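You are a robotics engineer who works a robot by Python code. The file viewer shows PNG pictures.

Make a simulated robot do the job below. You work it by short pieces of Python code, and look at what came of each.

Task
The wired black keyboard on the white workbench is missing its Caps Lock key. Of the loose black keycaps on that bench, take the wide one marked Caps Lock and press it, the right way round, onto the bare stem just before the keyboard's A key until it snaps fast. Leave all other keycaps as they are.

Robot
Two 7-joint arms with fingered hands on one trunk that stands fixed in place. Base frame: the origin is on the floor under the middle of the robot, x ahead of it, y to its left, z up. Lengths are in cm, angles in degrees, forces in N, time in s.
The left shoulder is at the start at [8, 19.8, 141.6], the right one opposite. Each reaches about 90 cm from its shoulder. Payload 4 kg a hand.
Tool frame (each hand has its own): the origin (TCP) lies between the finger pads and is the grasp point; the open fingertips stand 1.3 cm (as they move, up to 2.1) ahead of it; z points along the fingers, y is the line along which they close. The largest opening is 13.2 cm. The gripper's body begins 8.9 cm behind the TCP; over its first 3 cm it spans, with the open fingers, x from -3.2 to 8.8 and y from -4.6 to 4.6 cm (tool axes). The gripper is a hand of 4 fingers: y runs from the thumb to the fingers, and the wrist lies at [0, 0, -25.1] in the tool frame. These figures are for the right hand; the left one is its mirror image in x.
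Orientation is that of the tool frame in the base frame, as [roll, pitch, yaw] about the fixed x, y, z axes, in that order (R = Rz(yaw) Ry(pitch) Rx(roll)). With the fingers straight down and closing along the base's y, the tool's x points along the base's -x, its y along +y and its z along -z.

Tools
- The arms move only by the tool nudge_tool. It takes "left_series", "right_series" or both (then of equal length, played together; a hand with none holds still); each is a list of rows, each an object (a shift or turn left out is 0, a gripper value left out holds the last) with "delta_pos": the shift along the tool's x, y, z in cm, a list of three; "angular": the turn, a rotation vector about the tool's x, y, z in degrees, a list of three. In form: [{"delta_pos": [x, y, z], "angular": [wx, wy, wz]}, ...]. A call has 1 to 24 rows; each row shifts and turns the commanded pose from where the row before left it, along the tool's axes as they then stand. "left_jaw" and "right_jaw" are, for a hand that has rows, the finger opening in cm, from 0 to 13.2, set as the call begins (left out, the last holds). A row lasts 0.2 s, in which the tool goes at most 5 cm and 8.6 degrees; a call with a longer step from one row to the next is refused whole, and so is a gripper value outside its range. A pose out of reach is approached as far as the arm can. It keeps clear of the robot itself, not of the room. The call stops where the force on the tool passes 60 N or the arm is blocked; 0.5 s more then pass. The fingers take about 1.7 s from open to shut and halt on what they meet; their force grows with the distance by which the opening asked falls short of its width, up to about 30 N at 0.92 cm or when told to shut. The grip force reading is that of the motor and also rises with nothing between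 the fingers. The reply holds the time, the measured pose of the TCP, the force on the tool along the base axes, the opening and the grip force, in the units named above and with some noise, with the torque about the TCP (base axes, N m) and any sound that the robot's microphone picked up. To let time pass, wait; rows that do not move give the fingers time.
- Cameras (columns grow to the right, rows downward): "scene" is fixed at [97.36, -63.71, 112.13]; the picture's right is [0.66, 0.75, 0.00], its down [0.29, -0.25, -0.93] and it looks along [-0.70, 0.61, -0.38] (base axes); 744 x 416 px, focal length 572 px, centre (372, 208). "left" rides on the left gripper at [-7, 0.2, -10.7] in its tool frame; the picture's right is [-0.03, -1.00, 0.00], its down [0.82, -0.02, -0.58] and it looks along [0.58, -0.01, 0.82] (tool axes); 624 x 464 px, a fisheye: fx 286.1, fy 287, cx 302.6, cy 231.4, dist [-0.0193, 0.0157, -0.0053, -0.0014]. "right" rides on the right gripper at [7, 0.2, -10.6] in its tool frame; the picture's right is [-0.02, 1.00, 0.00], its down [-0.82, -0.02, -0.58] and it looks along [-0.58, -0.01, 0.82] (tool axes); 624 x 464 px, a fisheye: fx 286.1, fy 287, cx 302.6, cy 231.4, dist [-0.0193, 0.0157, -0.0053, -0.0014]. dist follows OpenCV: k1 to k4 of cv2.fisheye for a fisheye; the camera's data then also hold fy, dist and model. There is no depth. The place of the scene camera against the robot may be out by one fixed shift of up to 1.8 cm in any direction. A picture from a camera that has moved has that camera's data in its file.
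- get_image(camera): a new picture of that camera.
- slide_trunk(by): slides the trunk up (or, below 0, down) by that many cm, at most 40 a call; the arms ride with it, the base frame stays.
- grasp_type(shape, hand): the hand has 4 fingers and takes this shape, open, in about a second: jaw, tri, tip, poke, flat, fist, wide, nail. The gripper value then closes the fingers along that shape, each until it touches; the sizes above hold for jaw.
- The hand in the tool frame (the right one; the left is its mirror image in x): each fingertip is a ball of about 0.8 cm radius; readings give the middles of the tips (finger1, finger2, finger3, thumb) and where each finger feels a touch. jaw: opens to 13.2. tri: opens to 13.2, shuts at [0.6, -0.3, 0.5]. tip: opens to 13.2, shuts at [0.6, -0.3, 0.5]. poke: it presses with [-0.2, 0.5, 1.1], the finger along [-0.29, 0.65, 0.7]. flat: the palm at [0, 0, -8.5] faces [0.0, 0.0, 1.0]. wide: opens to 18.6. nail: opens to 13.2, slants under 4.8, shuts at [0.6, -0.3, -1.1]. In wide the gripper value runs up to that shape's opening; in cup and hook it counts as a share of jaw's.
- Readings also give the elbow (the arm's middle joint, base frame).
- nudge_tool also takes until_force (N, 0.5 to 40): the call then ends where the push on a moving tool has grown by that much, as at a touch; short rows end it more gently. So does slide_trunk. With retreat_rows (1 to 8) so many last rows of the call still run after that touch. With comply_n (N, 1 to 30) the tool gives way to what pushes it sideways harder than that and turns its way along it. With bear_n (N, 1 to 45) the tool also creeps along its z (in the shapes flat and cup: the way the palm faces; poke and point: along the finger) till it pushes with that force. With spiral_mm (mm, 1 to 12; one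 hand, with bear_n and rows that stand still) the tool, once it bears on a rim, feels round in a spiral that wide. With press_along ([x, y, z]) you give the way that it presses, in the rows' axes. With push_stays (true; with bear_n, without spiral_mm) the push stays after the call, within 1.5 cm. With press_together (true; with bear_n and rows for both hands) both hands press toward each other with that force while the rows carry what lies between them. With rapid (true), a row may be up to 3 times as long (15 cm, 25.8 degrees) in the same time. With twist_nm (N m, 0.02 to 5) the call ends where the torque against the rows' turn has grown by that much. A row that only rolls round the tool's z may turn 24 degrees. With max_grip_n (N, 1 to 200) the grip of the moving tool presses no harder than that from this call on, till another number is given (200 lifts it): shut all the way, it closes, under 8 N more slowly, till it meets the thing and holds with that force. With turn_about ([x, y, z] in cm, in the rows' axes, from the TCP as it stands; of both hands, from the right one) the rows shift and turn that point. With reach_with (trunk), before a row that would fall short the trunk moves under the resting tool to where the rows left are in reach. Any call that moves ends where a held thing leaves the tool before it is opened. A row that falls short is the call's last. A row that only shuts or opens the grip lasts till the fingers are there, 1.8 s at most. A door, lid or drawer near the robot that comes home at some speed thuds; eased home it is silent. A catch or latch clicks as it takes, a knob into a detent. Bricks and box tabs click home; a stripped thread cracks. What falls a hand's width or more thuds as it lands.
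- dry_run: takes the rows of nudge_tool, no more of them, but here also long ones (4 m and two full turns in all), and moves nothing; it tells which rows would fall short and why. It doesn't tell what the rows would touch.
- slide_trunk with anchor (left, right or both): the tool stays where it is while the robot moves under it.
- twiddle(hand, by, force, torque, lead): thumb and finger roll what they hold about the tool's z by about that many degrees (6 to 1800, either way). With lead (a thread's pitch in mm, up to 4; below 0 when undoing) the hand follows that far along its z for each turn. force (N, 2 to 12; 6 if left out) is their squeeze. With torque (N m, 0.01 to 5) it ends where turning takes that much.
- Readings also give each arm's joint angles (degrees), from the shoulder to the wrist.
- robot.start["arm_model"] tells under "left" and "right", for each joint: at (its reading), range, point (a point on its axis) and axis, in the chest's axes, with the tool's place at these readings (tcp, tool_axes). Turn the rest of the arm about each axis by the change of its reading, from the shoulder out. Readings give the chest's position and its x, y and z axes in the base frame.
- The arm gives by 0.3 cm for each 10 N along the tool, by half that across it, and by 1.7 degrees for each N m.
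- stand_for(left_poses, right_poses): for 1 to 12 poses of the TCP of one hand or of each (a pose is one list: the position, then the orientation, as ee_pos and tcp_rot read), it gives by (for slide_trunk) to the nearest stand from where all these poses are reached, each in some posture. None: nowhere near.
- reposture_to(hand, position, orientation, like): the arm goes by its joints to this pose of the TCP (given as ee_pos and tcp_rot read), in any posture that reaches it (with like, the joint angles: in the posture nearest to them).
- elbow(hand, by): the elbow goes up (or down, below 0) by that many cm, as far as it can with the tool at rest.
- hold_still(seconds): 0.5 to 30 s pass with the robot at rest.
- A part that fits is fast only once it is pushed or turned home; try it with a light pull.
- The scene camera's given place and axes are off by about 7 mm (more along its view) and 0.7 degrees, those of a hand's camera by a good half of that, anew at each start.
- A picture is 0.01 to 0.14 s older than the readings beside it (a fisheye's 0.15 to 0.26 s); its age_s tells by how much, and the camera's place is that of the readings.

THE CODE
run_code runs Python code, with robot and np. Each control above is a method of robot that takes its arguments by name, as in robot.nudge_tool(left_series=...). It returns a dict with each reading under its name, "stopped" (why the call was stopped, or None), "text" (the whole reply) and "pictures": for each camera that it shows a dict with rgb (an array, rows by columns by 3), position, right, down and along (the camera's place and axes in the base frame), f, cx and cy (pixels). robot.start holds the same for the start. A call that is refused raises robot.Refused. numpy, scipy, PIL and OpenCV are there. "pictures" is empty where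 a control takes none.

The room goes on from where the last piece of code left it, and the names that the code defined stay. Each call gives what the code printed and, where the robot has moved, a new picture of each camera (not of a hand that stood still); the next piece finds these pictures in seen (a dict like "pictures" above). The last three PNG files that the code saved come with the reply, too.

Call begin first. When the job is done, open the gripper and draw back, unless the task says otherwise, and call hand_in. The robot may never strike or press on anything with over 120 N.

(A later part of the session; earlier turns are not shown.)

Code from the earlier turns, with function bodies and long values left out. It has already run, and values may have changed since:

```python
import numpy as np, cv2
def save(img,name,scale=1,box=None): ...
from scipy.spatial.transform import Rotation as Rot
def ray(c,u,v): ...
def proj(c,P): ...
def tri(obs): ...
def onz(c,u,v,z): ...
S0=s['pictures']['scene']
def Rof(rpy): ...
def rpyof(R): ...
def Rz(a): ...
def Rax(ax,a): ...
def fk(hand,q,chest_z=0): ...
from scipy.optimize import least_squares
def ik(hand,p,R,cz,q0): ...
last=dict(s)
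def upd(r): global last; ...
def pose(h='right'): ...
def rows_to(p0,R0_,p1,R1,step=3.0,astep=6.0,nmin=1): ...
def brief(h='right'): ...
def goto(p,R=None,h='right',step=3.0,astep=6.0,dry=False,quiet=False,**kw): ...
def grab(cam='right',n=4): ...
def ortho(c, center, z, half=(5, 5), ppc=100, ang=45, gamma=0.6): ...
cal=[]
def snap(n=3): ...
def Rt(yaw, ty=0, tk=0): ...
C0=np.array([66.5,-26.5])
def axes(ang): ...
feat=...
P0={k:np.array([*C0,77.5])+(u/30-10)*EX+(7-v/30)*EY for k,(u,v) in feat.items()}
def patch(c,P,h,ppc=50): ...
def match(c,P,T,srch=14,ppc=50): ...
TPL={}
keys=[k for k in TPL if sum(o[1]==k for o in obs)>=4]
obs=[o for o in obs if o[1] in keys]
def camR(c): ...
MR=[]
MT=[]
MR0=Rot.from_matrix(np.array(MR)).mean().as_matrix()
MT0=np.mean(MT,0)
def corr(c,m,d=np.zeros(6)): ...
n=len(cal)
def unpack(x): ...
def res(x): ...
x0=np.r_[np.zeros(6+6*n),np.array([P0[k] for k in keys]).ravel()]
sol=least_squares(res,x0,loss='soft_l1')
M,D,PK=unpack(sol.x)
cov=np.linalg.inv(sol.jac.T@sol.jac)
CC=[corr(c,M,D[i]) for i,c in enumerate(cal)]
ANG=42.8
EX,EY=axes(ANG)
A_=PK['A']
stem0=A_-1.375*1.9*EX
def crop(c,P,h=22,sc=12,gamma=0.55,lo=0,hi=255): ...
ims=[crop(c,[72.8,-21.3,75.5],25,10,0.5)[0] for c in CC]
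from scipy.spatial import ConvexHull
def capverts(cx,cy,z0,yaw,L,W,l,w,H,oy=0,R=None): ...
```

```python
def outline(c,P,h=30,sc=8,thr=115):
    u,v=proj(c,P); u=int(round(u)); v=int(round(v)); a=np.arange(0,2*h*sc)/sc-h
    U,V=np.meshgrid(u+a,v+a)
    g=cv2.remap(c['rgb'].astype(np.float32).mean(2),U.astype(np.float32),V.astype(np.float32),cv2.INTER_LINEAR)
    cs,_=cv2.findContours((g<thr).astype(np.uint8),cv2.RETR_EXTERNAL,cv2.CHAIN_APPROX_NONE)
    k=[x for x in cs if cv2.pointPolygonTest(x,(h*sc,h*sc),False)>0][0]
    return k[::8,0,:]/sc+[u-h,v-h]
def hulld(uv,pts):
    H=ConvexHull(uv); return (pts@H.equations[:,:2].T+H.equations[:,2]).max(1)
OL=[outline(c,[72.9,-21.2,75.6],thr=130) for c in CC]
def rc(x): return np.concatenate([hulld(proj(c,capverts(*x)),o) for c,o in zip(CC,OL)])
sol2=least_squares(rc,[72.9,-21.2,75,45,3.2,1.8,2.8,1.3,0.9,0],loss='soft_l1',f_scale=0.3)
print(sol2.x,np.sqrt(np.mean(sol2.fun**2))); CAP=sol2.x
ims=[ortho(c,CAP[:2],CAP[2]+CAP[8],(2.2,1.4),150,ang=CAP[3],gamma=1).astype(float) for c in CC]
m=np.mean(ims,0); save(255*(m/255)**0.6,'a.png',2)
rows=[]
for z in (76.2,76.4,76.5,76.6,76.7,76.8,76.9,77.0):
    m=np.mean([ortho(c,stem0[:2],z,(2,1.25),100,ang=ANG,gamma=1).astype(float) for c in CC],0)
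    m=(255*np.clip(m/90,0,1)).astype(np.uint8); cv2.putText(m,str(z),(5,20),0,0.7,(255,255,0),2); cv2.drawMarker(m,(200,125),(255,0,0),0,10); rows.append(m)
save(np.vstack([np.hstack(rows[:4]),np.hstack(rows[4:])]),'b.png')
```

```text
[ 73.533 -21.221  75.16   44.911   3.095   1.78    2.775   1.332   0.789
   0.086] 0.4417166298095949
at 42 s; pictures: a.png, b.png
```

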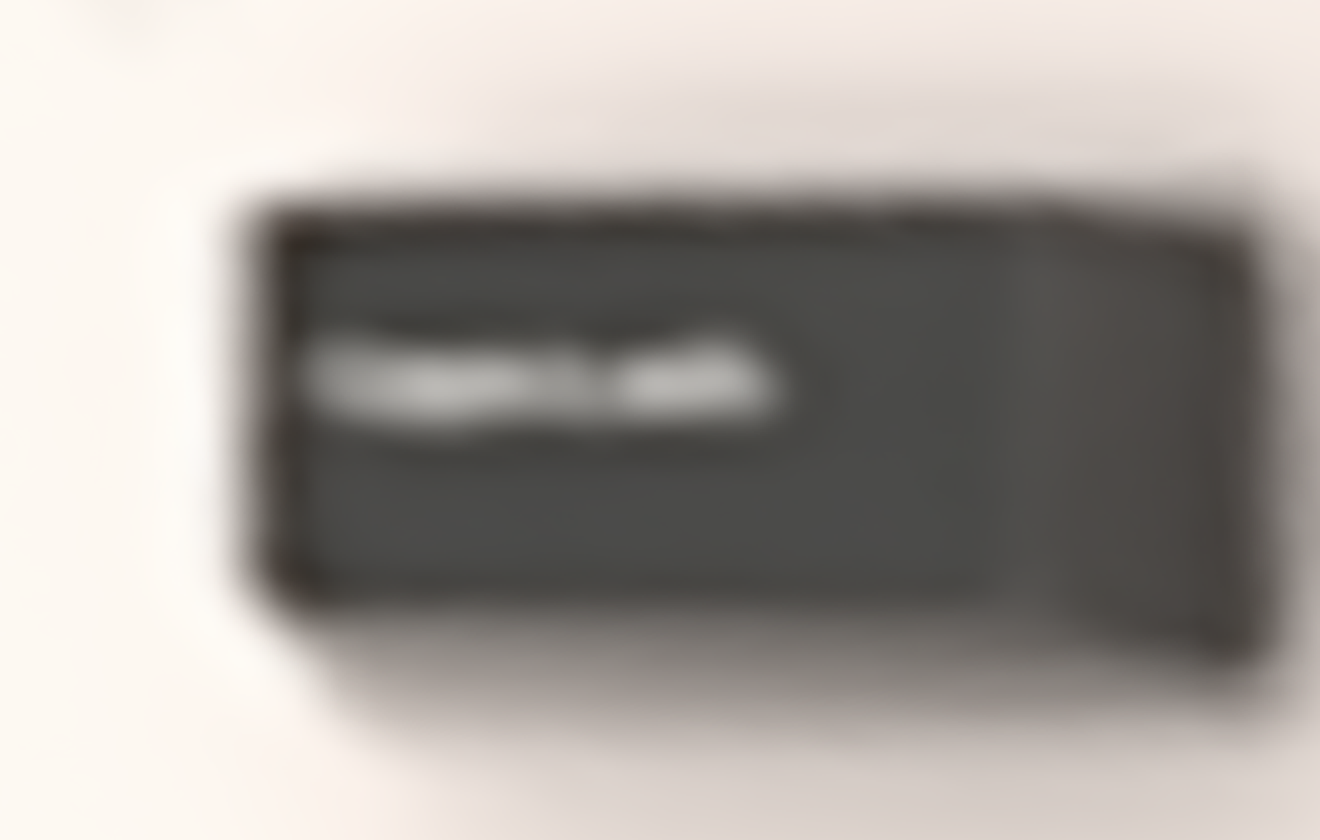

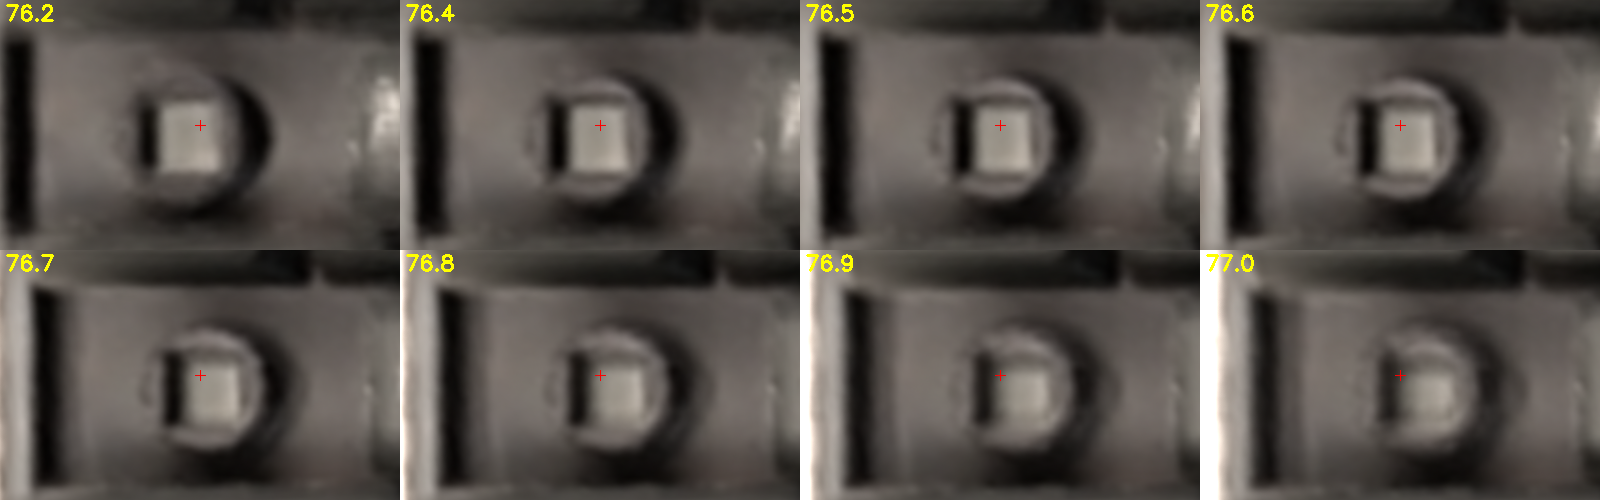

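```python
goto([64,-29,86],Rt(42.8,3))
def jaw(w,n=1,**kw):
    r=upd(robot.nudge_tool(right_series=[{'delta_pos':[0,0,0]}]*n,right_jaw=w,**kw)); return r
shots={}
for sh in ('tip','nail'):
    r=upd(robot.grasp_type(shape=sh,hand='right')); print(sh,last['right_fingertips'],last['right_opening'])
    for w in (3.0,1.5):
        jaw(w,4); print(sh,w,last['right_fingertips'],last['right_opening'])
    shots[sh]=(grab('right',2),grab('scene',2))
print(r['text'])
save(np.hstack([shots[k][0]['rgb'] for k in shots]),'a.png',1.5)
u,v=proj(S0,pose()[0]).astype(int)
save(np.hstack([shots[k][1]['rgb'][v-120:v+40,u-80:u+80] for k in shots]),'b.png',5)
```

```text
right t 42.8 pos [63.82, -29.1, 85.77] rot [-177.8, 2.0, -137.2] F [0.0, 0.5, -0.7] M [0.02, -0.01, 0.03] open 13.19 grip 0.0 stop None
tip [[1.79, 7.44, 0.45], [-1.78, 7.33, 0.49], [-1.72, -7.42, 0.52], [1.81, -7.46, 0.51]] 13.19
tip 3.0 [[1.83, 2.22, 0.49], [-1.74, 2.22, 0.45], [-1.82, -2.21, 0.48], [1.8, -2.24, 0.55]] 2.77
tip 1.5 [[1.84, 1.52, 0.45], [-1.82, 1.52, 0.55], [-1.84, -1.55, 0.41], [1.75, -1.47, 0.49]] 1.5
nail [[1.83, 7.26, 0.55], [-1.75, 7.32, 0.65], [-1.78, -7.32, 0.56], [1.77, -7.36, 0.49]] 12.08
nail 3.0 [[1.72, 2.35, -1.1], [-1.75, 2.27, -1.1], [-1.87, -2.32, -1.19], [1.75, -2.37, -1.06]] 3.06
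nail 1.5 [[1.87, 1.56, -1.06], [-1.83, 1.61, -1.07], [-1.72, -1.5, -1.09], [1.76, -1.55, -1.07]] 1.51
t: 48.7
left_ee_pos: [55.05, 13.99, 112.76]
left_tcp_rot: [-179.6, 70.0, -179.7]
left_contact_force: [-1.0, -0.4, 1.0]
left_moment: [0.01, 0.02, -0.02]
left_opening: 13.19
left_grip_force: 0.0
left_shape: jaw
left_fingertips: [[-1.77, 7.46, 0.53], [1.79, 7.39, 0.45], [1.82, -7.42, 0.5], [-1.76, -7.33, 0.46]]
left_joint angles: [-13.6, 3.2, 39.4, 127.3, 123.6, 124.7, -131.2]
left_elbow: [22.71, 16.44, 91.98]
right_ee_pos: [63.99, -29.08, 85.82]
right_tcp_rot: [-177.6, 1.9, -137.1]
right_contact_force: [0.3, 0.2, -0.8]
right_moment: [0.02, 0.01, 0.01]
right_opening: 12.08
right_grip_force: 0.1
right_shape: nail
right_fingertips: [[1.83, 7.26, 0.55], [-1.75, 7.32, 0.65], [-1.78, -7.32, 0.56], [1.77, -7.36, 0.49]]
right_joint angles: [9.5, 29.4, 44.9, 37.6, 126.5, 139.7, -16.1]
right_elbow: [32.92, -24.01, 103.02]
trunk travel left (down, up): [-59.4, 24.6]
chest position: [0.31, 0.0, 118.75]
chest axes: [[1.0, 0.0, -0.0026], [0.0, 1.0, 0.0005], [0.0026, -0.0005, 1.0]]
at 53 s; pictures: scene, right, a.png, b.png
```

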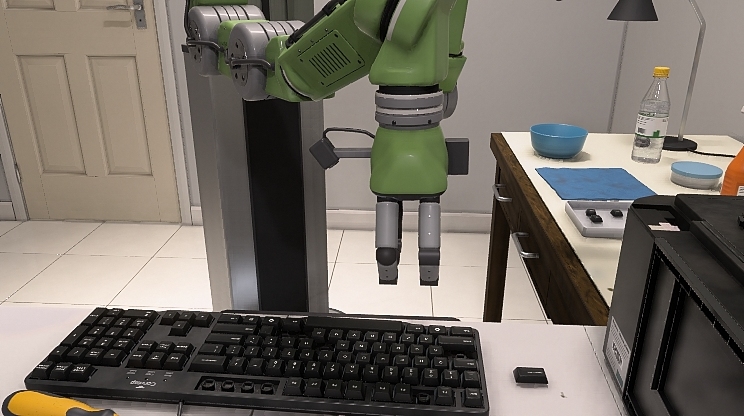

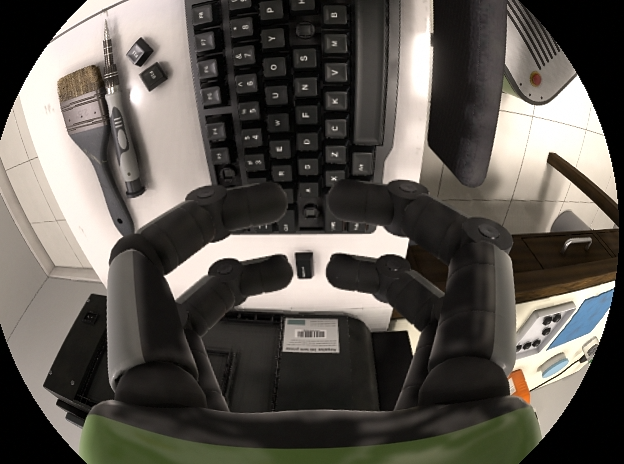

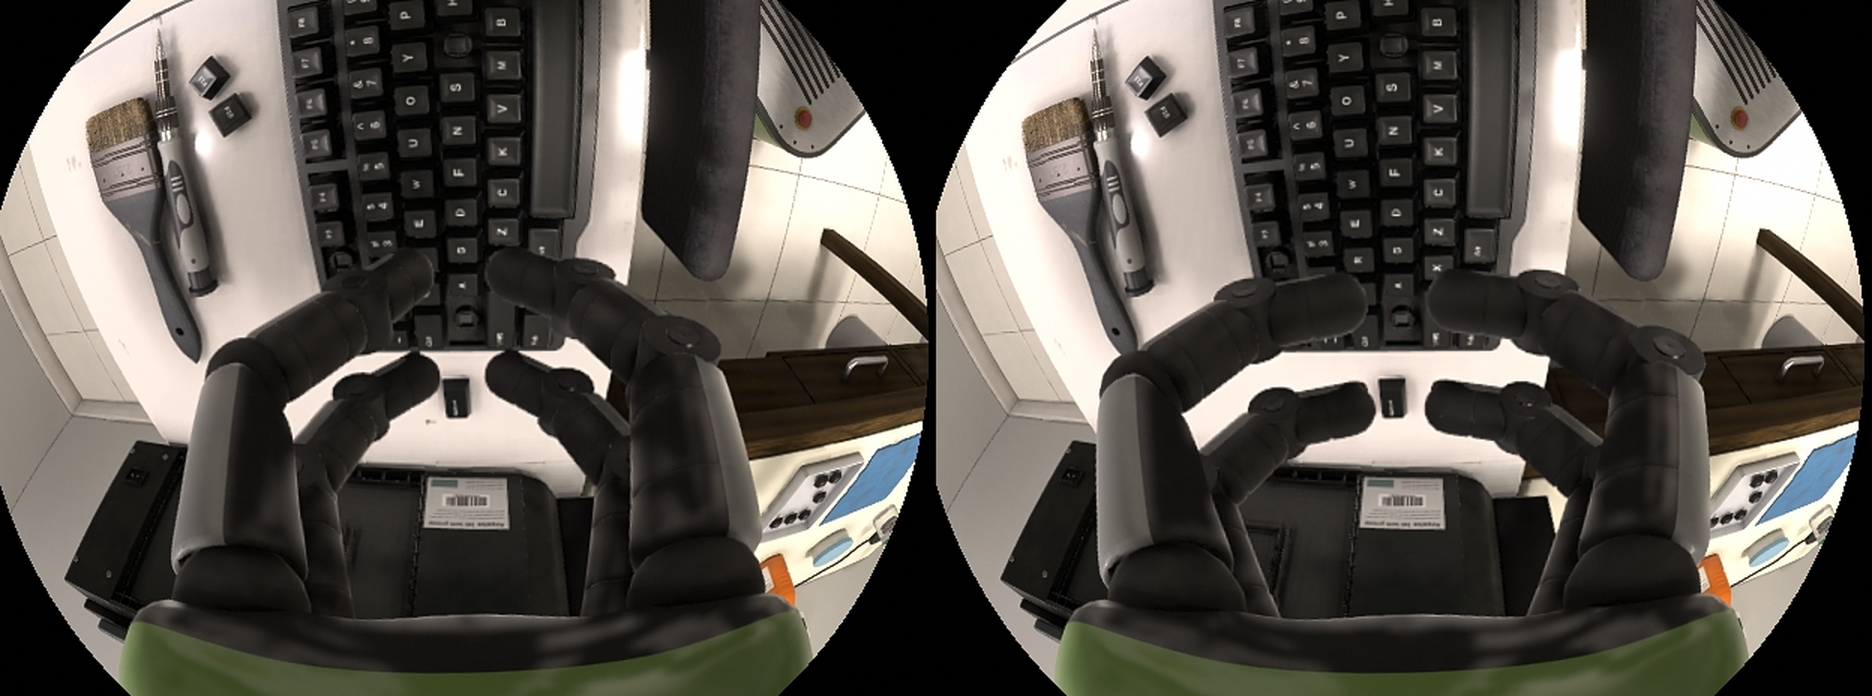

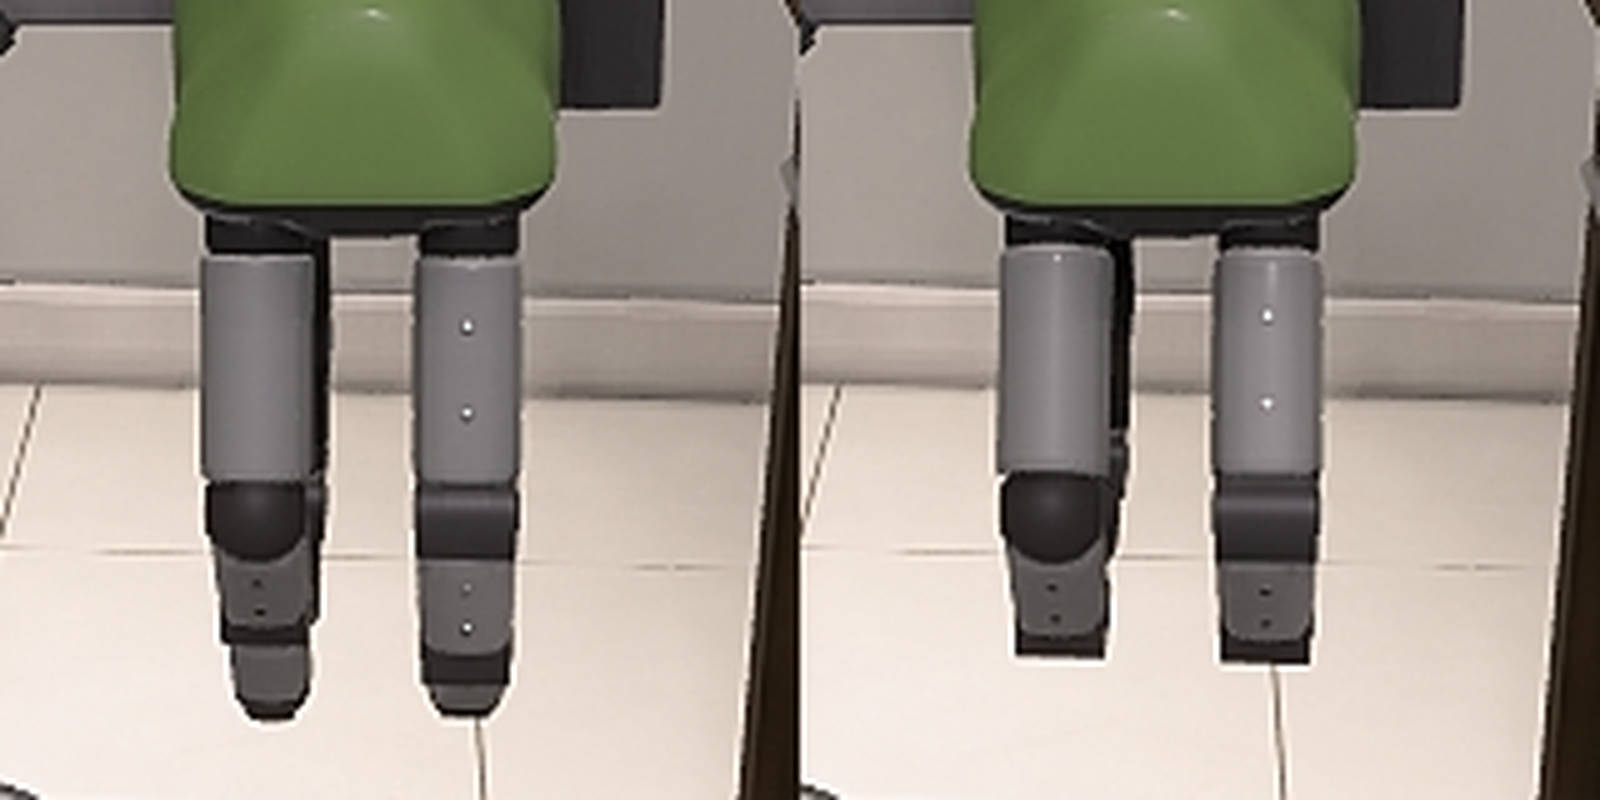

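```python
Rv=Rax([0,0,1],-45)@Rax([0,1,0],-35)@Rof([180,0,180])
pv=np.array([68,-42,99.])
q,e=ik('right',pv,Rv,last['chest position'][2],last['right_joint angles']); print(q.round(0),e)
goto([66,-33,93],Rt(42.8,20),until_force=5)
goto(pv,Rv,until_force=5)
robot.hold_still(seconds=0.5)
sh={}
sh['nail']=grab('scene',3)
r=upd(robot.grasp_type(shape='tip',hand='right')); jaw(3,4); jaw(1.5,4); print(last['right_fingertips'])
sh['tip']=grab('scene',3)
u,v=proj(S0,pose()[0]).astype(int); print(u,v)
save(np.hstack([255*(sh[k]['rgb'][max(0,v-110):v+50,u-100:u+100]/255)**0.6 for k in sh]),'b.png',4.5)
```

```text
[ 13.  32.  37.  62. 119. 125.  70.] 0.00010080192566161295
right t 57.3 pos [65.79, -32.84, 92.85] rot [-166.5, 14.7, -135.7] F [0.4, -0.3, -0.2] M [0.0, -0.02, -0.05] open 1.51 grip 0.1 stop None
right t 62.2 pos [68.05, -42.3, 99.03] rot [180.0, 35.1, 134.9] F [0.1, 0.7, 0.6] M [-0.03, 0.01, 0.0] open 1.51 grip 0.2 stop None
[[1.78, 1.48, 0.49], [-1.84, 1.5, 0.5], [-1.84, -1.52, 0.51], [1.77, -1.61, 0.48]]
326 184
at 68 s; pictures: scene, right, b.png
```

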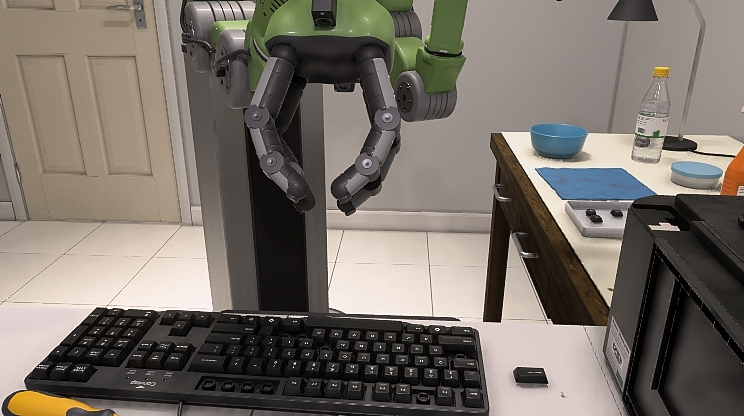

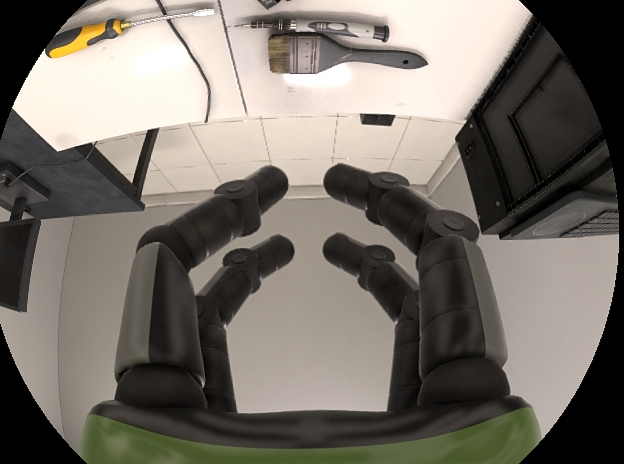

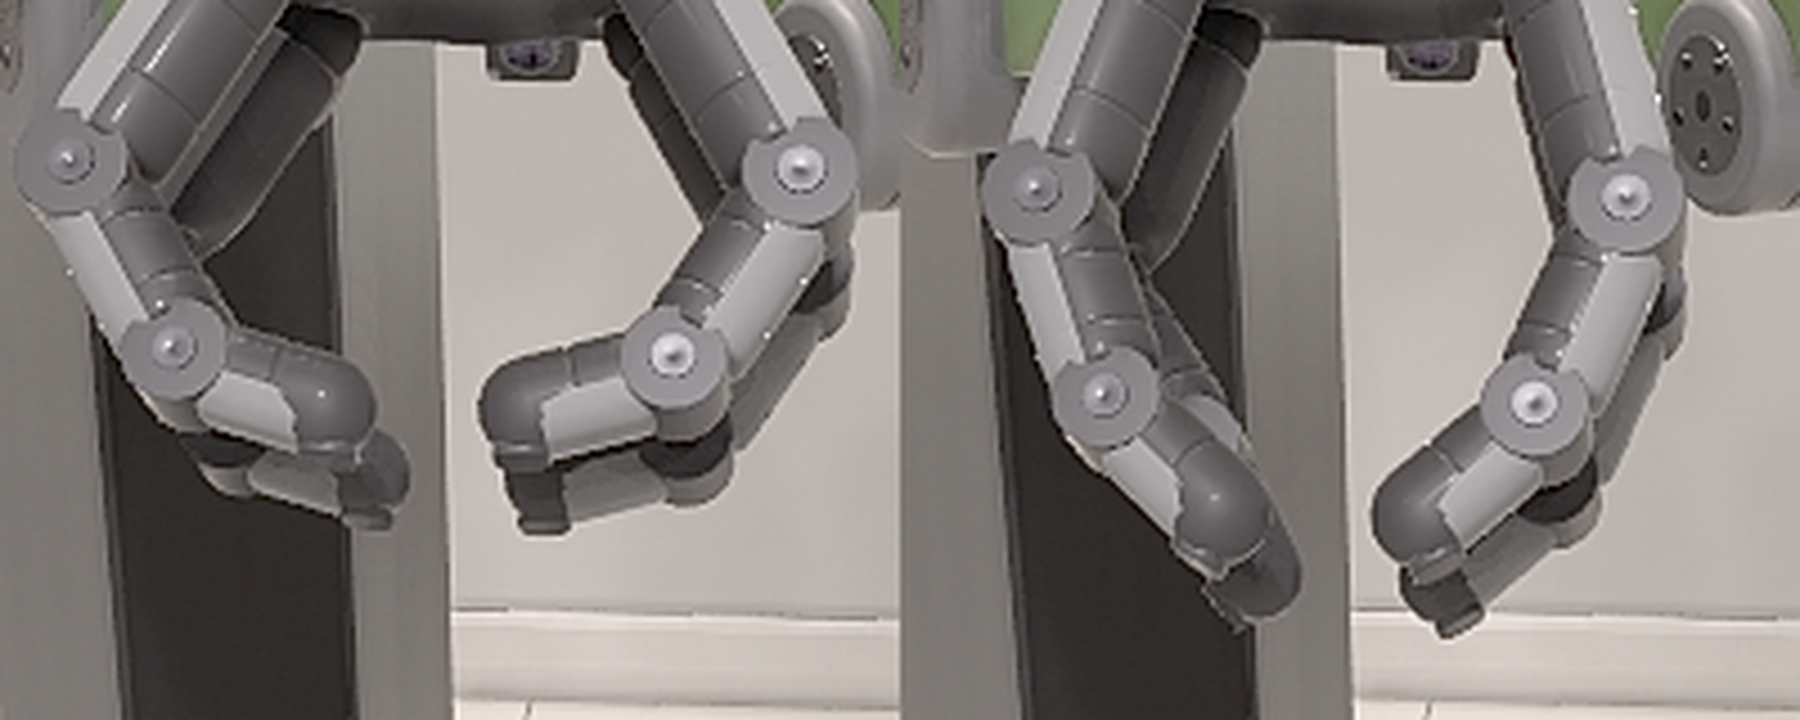

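```python
r=upd(robot.grasp_type(shape='poke',hand='right')); print(last['right_fingertips'],last['right_opening'])
robot.hold_still(seconds=0.5)
sh['poke']=grab('scene',3); pk=grab('right',2)
r=upd(robot.grasp_type(shape='nail',hand='right')); jaw(2.6,4); print(last['right_fingertips'],last['right_opening'])
sh['nail2']=grab('scene',3)
save(np.hstack([255*(sh[k]['rgb'][max(0,v-110):v+50,u-100:u+100]/255)**0.6 for k in ('poke','nail2')]),'b.png',4.5)
save(pk['rgb'],'a.png',1.5)
def Rk(yaw,t): 
    # lean t about the closing line: fingers point toward the keyboard's left
    return Rof([180,0,yaw-180])@Rax([0,1,0],-t)
print(Rk(45,15))
for cz in (118.7,114,110,106):
  for t in (10,12,15,18):
    R=Rk(44.9,t); P=np.array([73.53,-21.22,75.65])-R@[1.8,0,-0.3]
    q,e=ik('right',P,R,cz,[1,50,20,30,140,120,0]); q2,e2=ik('right',P+[0,0,5],R,cz,q)
    R=Rk(42.8,t); P=np.array([67.9,-25.4,77.6])-R@[1.8,0,-0.3]; q3,e3=ik('right',P,R,cz,q)
    print(cz,t,q.round(0),round(e,2),round(e2,2),q3.round(0),round(e3,2))
```

```text
[[1.77, 0.78, -3.18], [-1.75, 1.01, -3.11], [-1.77, -0.98, -3.14], [0.17, 0.36, 0.49]] 0.0
[[1.82, 2.09, -1.17], [-1.76, 2.14, -1.06], [-1.83, -2.15, -1.07], [1.71, -2.12, -1.05]] 2.6
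[[-0.683 -0.707  0.183]
 [-0.683  0.707  0.183]
 [-0.259  0.    -0.966]]
118.7 10 [  3.  72. -12.  22. 162.  87.  16.] 1.17 0.35 [  7.  47.   6.  48. 149. 116.   2.] 0.0
118.7 12 [  3.  70. -12.  27. 162.  89.  15.] 0.96 0.0 [  8.  47.   2.  54. 150. 117.   2.] 0.0
118.7 15 [  4.  65. -12.  35. 162.  93.  13.] 0.95 0.0 [  9.  47.  -3.  60. 153. 116.   1.] 0.0
118.7 18 [  4.  62. -12.  43. 162.  96.  12.] 1.26 0.0 [ 10.  47.  -5.  64. 156. 116.   1.] 0.0
114 10 [  3.  78. -12.  19. 160.  92.  14.] 0.39 0.0 [  7.  95. -24.   4. 162.  88.  12.] 2.39
114 12 [  3.  77. -12.  19. 162.  92.  13.] 0.04 0.0 [  7.  95. -24.   4. 162.  88.  12.] 2.82
114 15 [  4.  63.   3.  25. 162.  98.  10.] 0.0 0.0 [  9.  38.  25.  44. 151. 121.  -0.] 0.0
114 18 [  5.  62.  -6.  40. 162. 102.   8.] 0.0 0.0 [ 10.  43.   6.  62. 151. 125.  -2.] 0.0
110 10 [  3.  76.  -5.  20. 156. 101.  11.] 0.0 0.0 [  7.  44.  26.  40. 141. 129.  -4.] 0.0
110 12 [  3.  68.   3.  23. 156. 104.   9.] 0.0 0.0 [  8.  41.  30.  39. 144. 128.  -4.] 0.0
110 15 [  4.  61.   9.  27. 158. 106.   8.] 0.0 0.0 [  9.  38.  31.  41. 147. 127.  -3.] 0.0
110 18 [  5.  56.  13.  31. 160. 107.   7.] 0.0 0.0 [ 10.  36.  32.  44. 150. 126.  -3.] 0.0
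106 10 [  3.  72.   3.  22. 152. 110.   7.] 0.0 0.0 [  7.  44.  35.  33. 139. 133.  -7.] 0.0
106 12 [  3.  67.   8.  25. 152. 112.   6.] 0.0 0.0 [  8.  42.  36.  35. 141. 133.  -6.] 0.0
106 15 [  4.  61.  13.  28. 154. 113.   5.] 0.0 0.0 [  9.  40.  36.  38. 144. 132.  -6.] 0.0
106 18 [  5.  57.  16.  32. 156. 114.   5.] 0.0 0.0 [ 10.  38.  36.  42. 147. 132.  -6.] 0.0
at 74 s; pictures: scene, right, b.png, a.png
```

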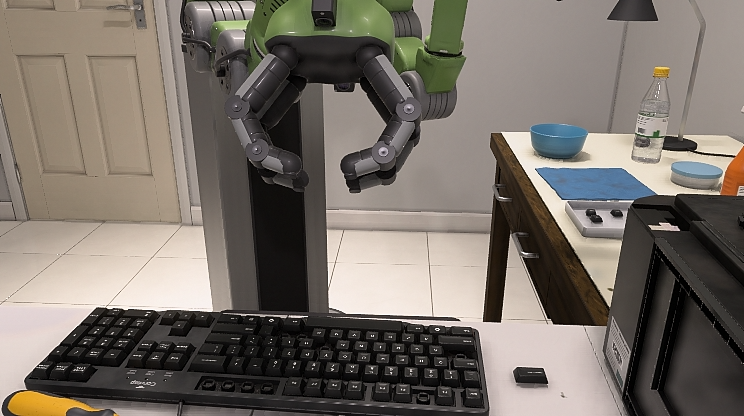

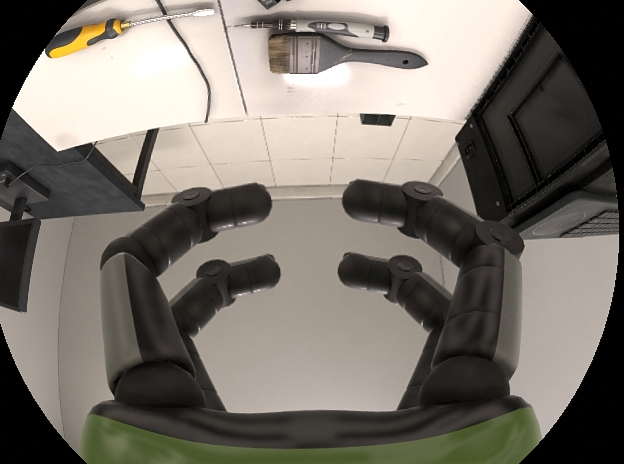

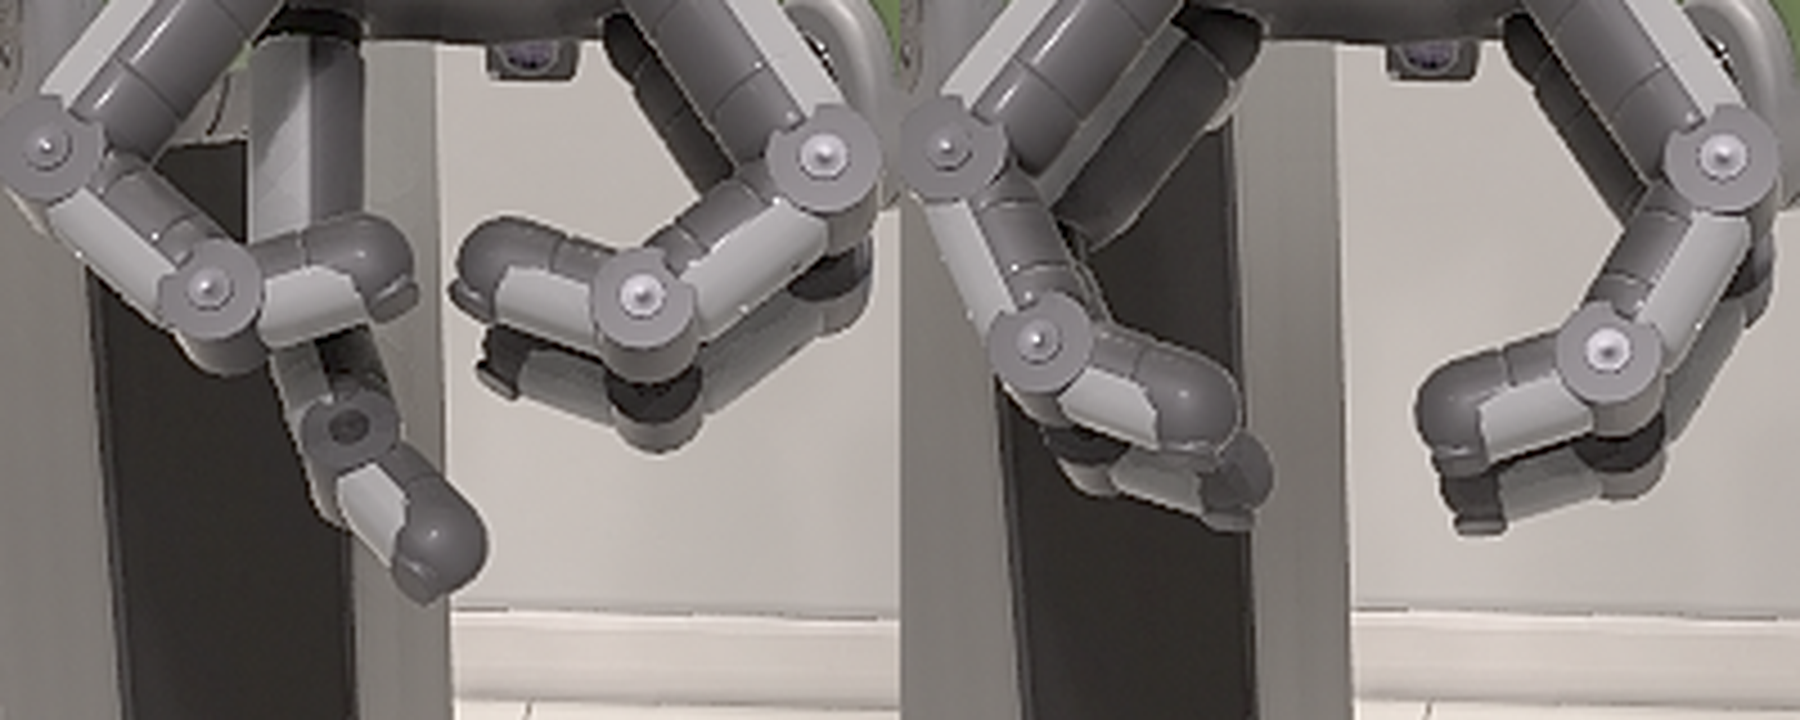

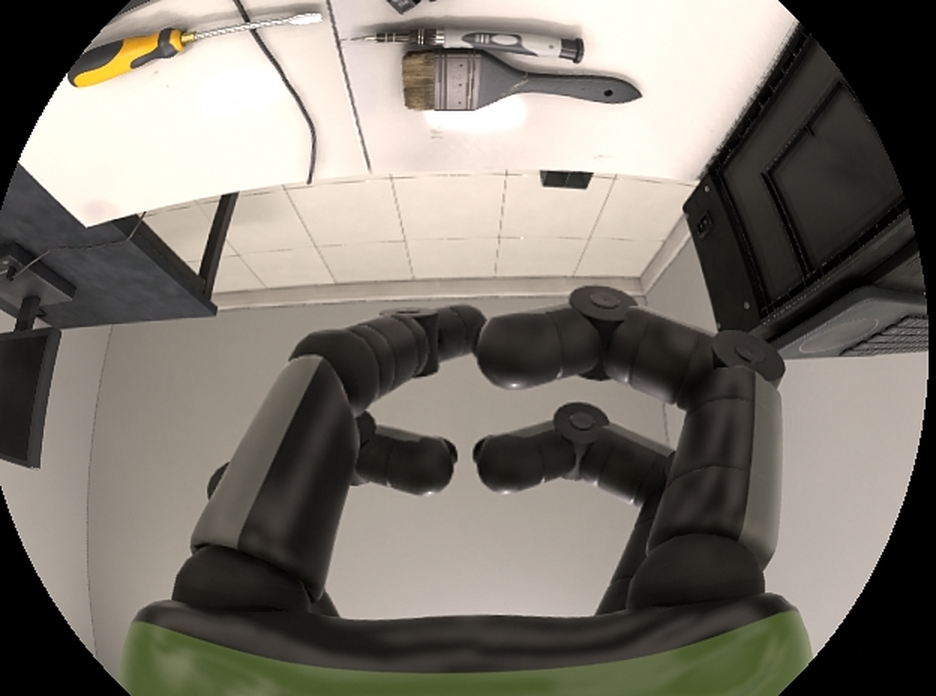

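```python
goto([66,-33,94],Rk(44.9,20),until_force=5)
goto([70,-24,93],Rk(44.9,14),until_force=5)
print(last['chest position'],last['right_joint angles'])
r=upd(robot.slide_trunk(by=-9,until_force=5)); brief(); print(last['chest position'],last['left_elbow'],last['left_ee_pos'],last['right_elbow'])
RG=Rk(44.9,12)
PIN=np.array([1.8,0,-0.3])
goto(np.array([73.53,-21.22,79.5])-RG@PIN,RG,until_force=4)
print(last['chest position'],last['right_joint angles'])
```

```text
right t 78.5 pos [65.96, -33.0, 94.1] rot [179.8, 19.9, -134.9] F [-0.4, 0.2, 0.0] M [-0.01, -0.04, -0.02] open 2.6 grip 0.0 stop None
right t 82.9 pos [69.88, -24.0, 93.27] rot [-179.9, 14.3, -135.1] F [0.2, 0.0, -0.6] M [-0.03, 0.06, -0.01] open 2.6 grip 0.2 stop None
[0.25, -0.04, 118.97] [8.5, 44.5, 35.4, 36.2, 140.7, 136.2, -10.1]
right t 89.0 pos [70.14, -23.99, 84.13] rot [-179.9, 14.3, -135.1] F [0.0, -0.4, 0.5] M [-0.01, 0.01, -0.01] open 2.6 grip 0.0 stop None
[0.3, -0.03, 110.31] [22.52, 16.49, 82.91] [55.08, 14.05, 103.8] [36.72, -24.34, 99.07]
right t 92.9 pos [74.82, -19.97, 79.5] rot [180.0, 11.8, -135.2] F [0.2, -0.6, -0.7] M [0.01, -0.01, 0.02] open 2.6 grip 0.0 stop None
[0.32, -0.02, 110.32] [3.5, 64.2, 10.8, 25.8, 151.5, 113.5, 5.4]
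at 93 s; pictures: scene, right, left
```

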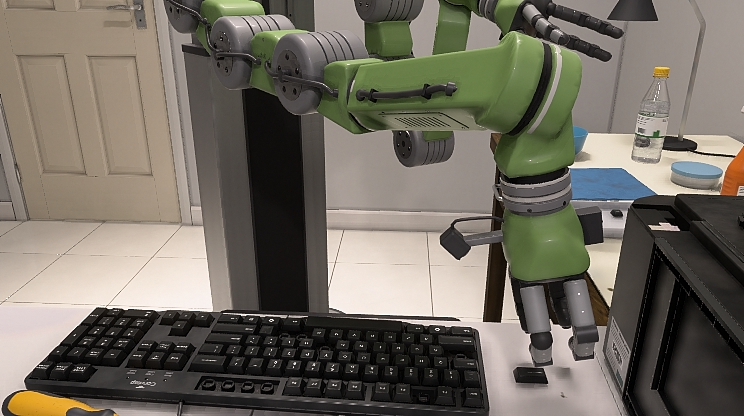

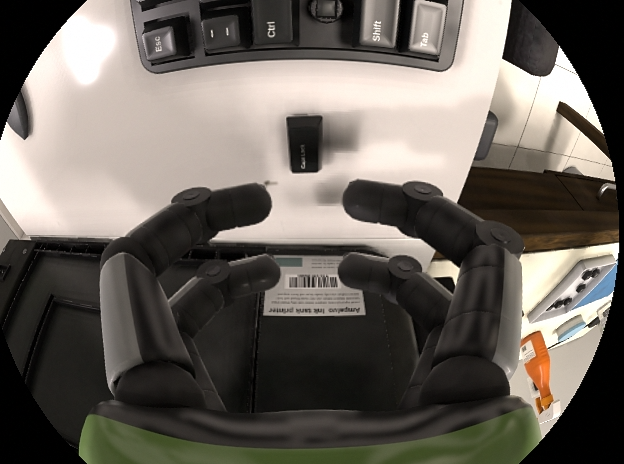

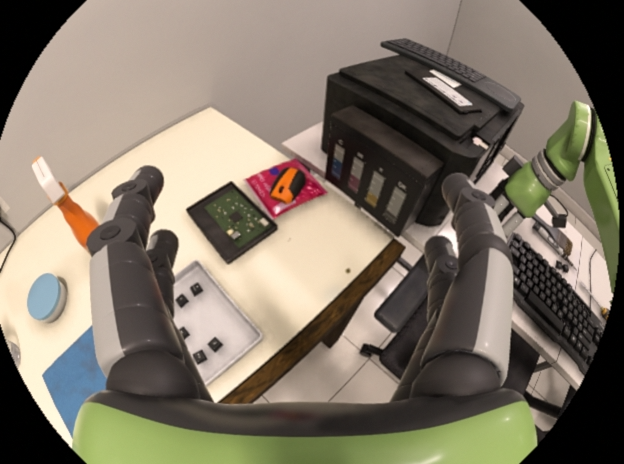

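```python
def look(n=4,wait=0.5):
    upd(robot.hold_still(seconds=wait))
    c=corr(grab('right',n),M); c['tips']=np.array(last['right_fingertips']); return c
def overlay(c,center,h=70,sc=7,caps=(),balls=(),pts=(),gamma=0.55,hi=255):
    im,(u0,v0,sc)=crop(c,center,h,sc,gamma,0,hi); im=im.copy()
    f=lambda P:tuple(int(round(x)) for x in (proj(c,P)-[u0,v0])*sc)
    for V in caps:
        for a,b in [(0,1),(1,2),(2,3),(3,0),(4,5),(5,6),(6,7),(7,4),(0,4),(1,5),(2,6),(3,7)]:
            cv2.line(im,f(V[a]),f(V[b]),(0,255,0),1)
    for B in balls:
        d=B-c['position']; d/=np.linalg.norm(d); e1=np.cross(d,[0,0,1.]); e1/=np.linalg.norm(e1); e2=np.cross(d,e1)
        pl=np.array([f(B+0.8*(np.cos(a)*e1+np.sin(a)*e2)) for a in np.linspace(0,2*np.pi,40)])
        cv2.polylines(im,[pl],True,(255,0,0),1)
    for P in pts: cv2.drawMarker(im,f(P),(0,255,255),0,14)
    return im
c=look(); p,R=c['tcp']; print(p,rpyof(R)); H1=c
TIPS=np.array([[1.8,2.1,-1.1],[-1.8,2.1,-1.1],[-1.8,-2.1,-1.1],[1.8,-2.1,-1.1]])
save(overlay(c,p+R@[1.8,0,-0.5],100,6,caps=[capverts(*CAP)],balls=[p+R@t for t in TIPS],pts=[PK['speck']]),'a.png')
```

```text
[ 74.671 -19.92   79.612] [ 179.96    11.832 -135.224]
at 93 s; pictures: scene, a.png
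```

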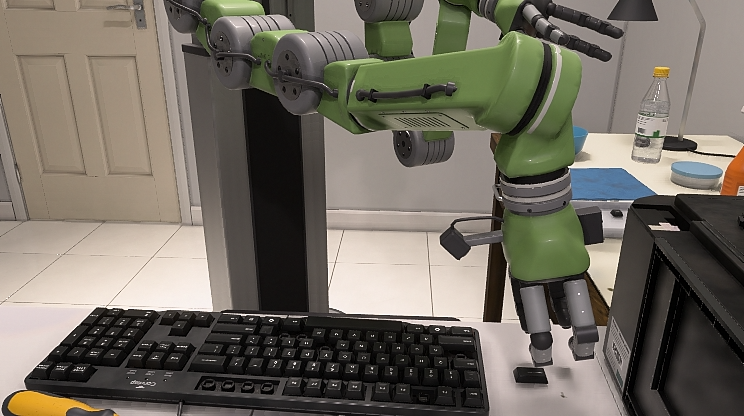

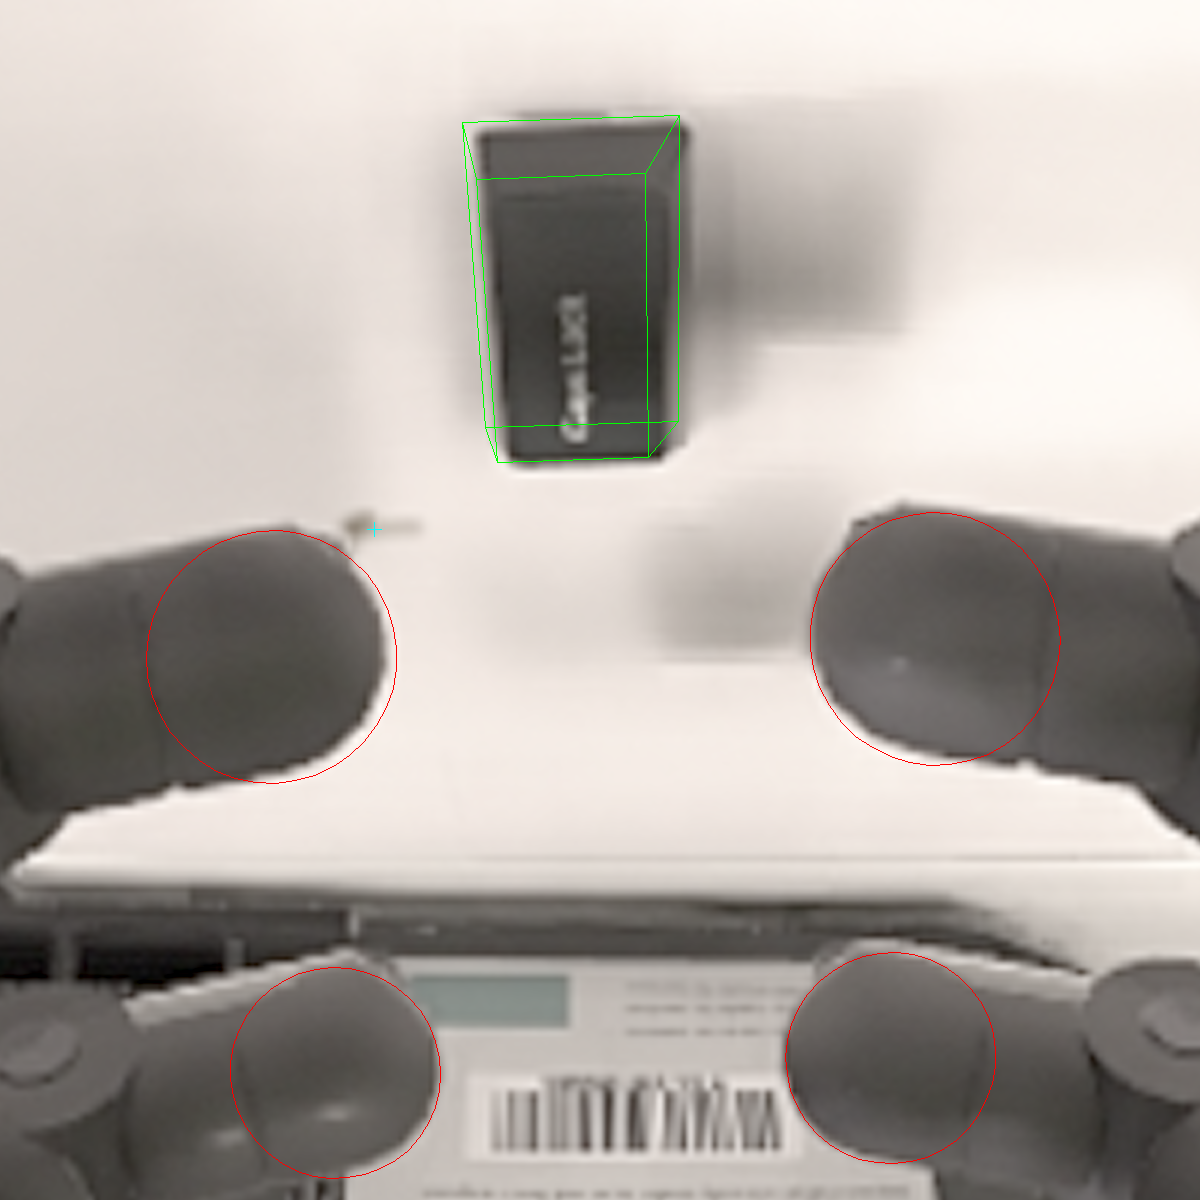

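```python
def mpose(n=6):
    ps=[];Rs=[]
    for i in range(n):
        c=corr(robot.get_image(camera='right')['pictures']['right'],M); ps.append(c['tcp'][0]); Rs.append(c['tcp'][1])
    return np.mean(ps,0),Rot.from_matrix(np.array(Rs)).mean().as_matrix()
def shift(d,R=None,dR=None,step=1.0,n=1,**kw):
    # world shift of the commanded pose, optional world turn dR about the TCP
    p0,R0_=pose(); R1=R0_ if dR is None else dR@R0_
    rows=rows_to(p0,R0_,p0+np.array(d,float),R1,step,3.0,n)
    r=upd(robot.nudge_tool(right_series=rows,**kw)); brief(); return r
PIN=np.array([1.9,0,-0.3])
capc=np.array([CAP[0],CAP[1],0])-0.07*EX-0.06*EY
tgt=capc+[0,0,76.5]
shift(tgt-(p+R@PIN),until_force=3)
c=look(6); p,R=c['tcp']; print(p+R@PIN,rpyof(R)); H2=c
save(overlay(c,p+R@[1.8,0,-0.5],70,8,caps=[capverts(*CAP)],balls=[p+R@t for t in TIPS],pts=[p+R@PIN]),'a.png')
sc_=grab('scene',3); save(255*(sc_['rgb'][300:410,470:640]/255)**0.7,'b.png',7)
```

```text
right t 95.1 pos [74.9, -19.88, 76.59] rot [180.0, 11.8, -135.2] F [0.9, -0.4, 0.7] M [0.01, -0.01, -0.03] open 2.6 grip 0.1 stop None
[ 73.429 -21.223  76.411] [ 179.934   11.788 -135.101]
at 96 s; pictures: scene, right, a.png, b.png
```

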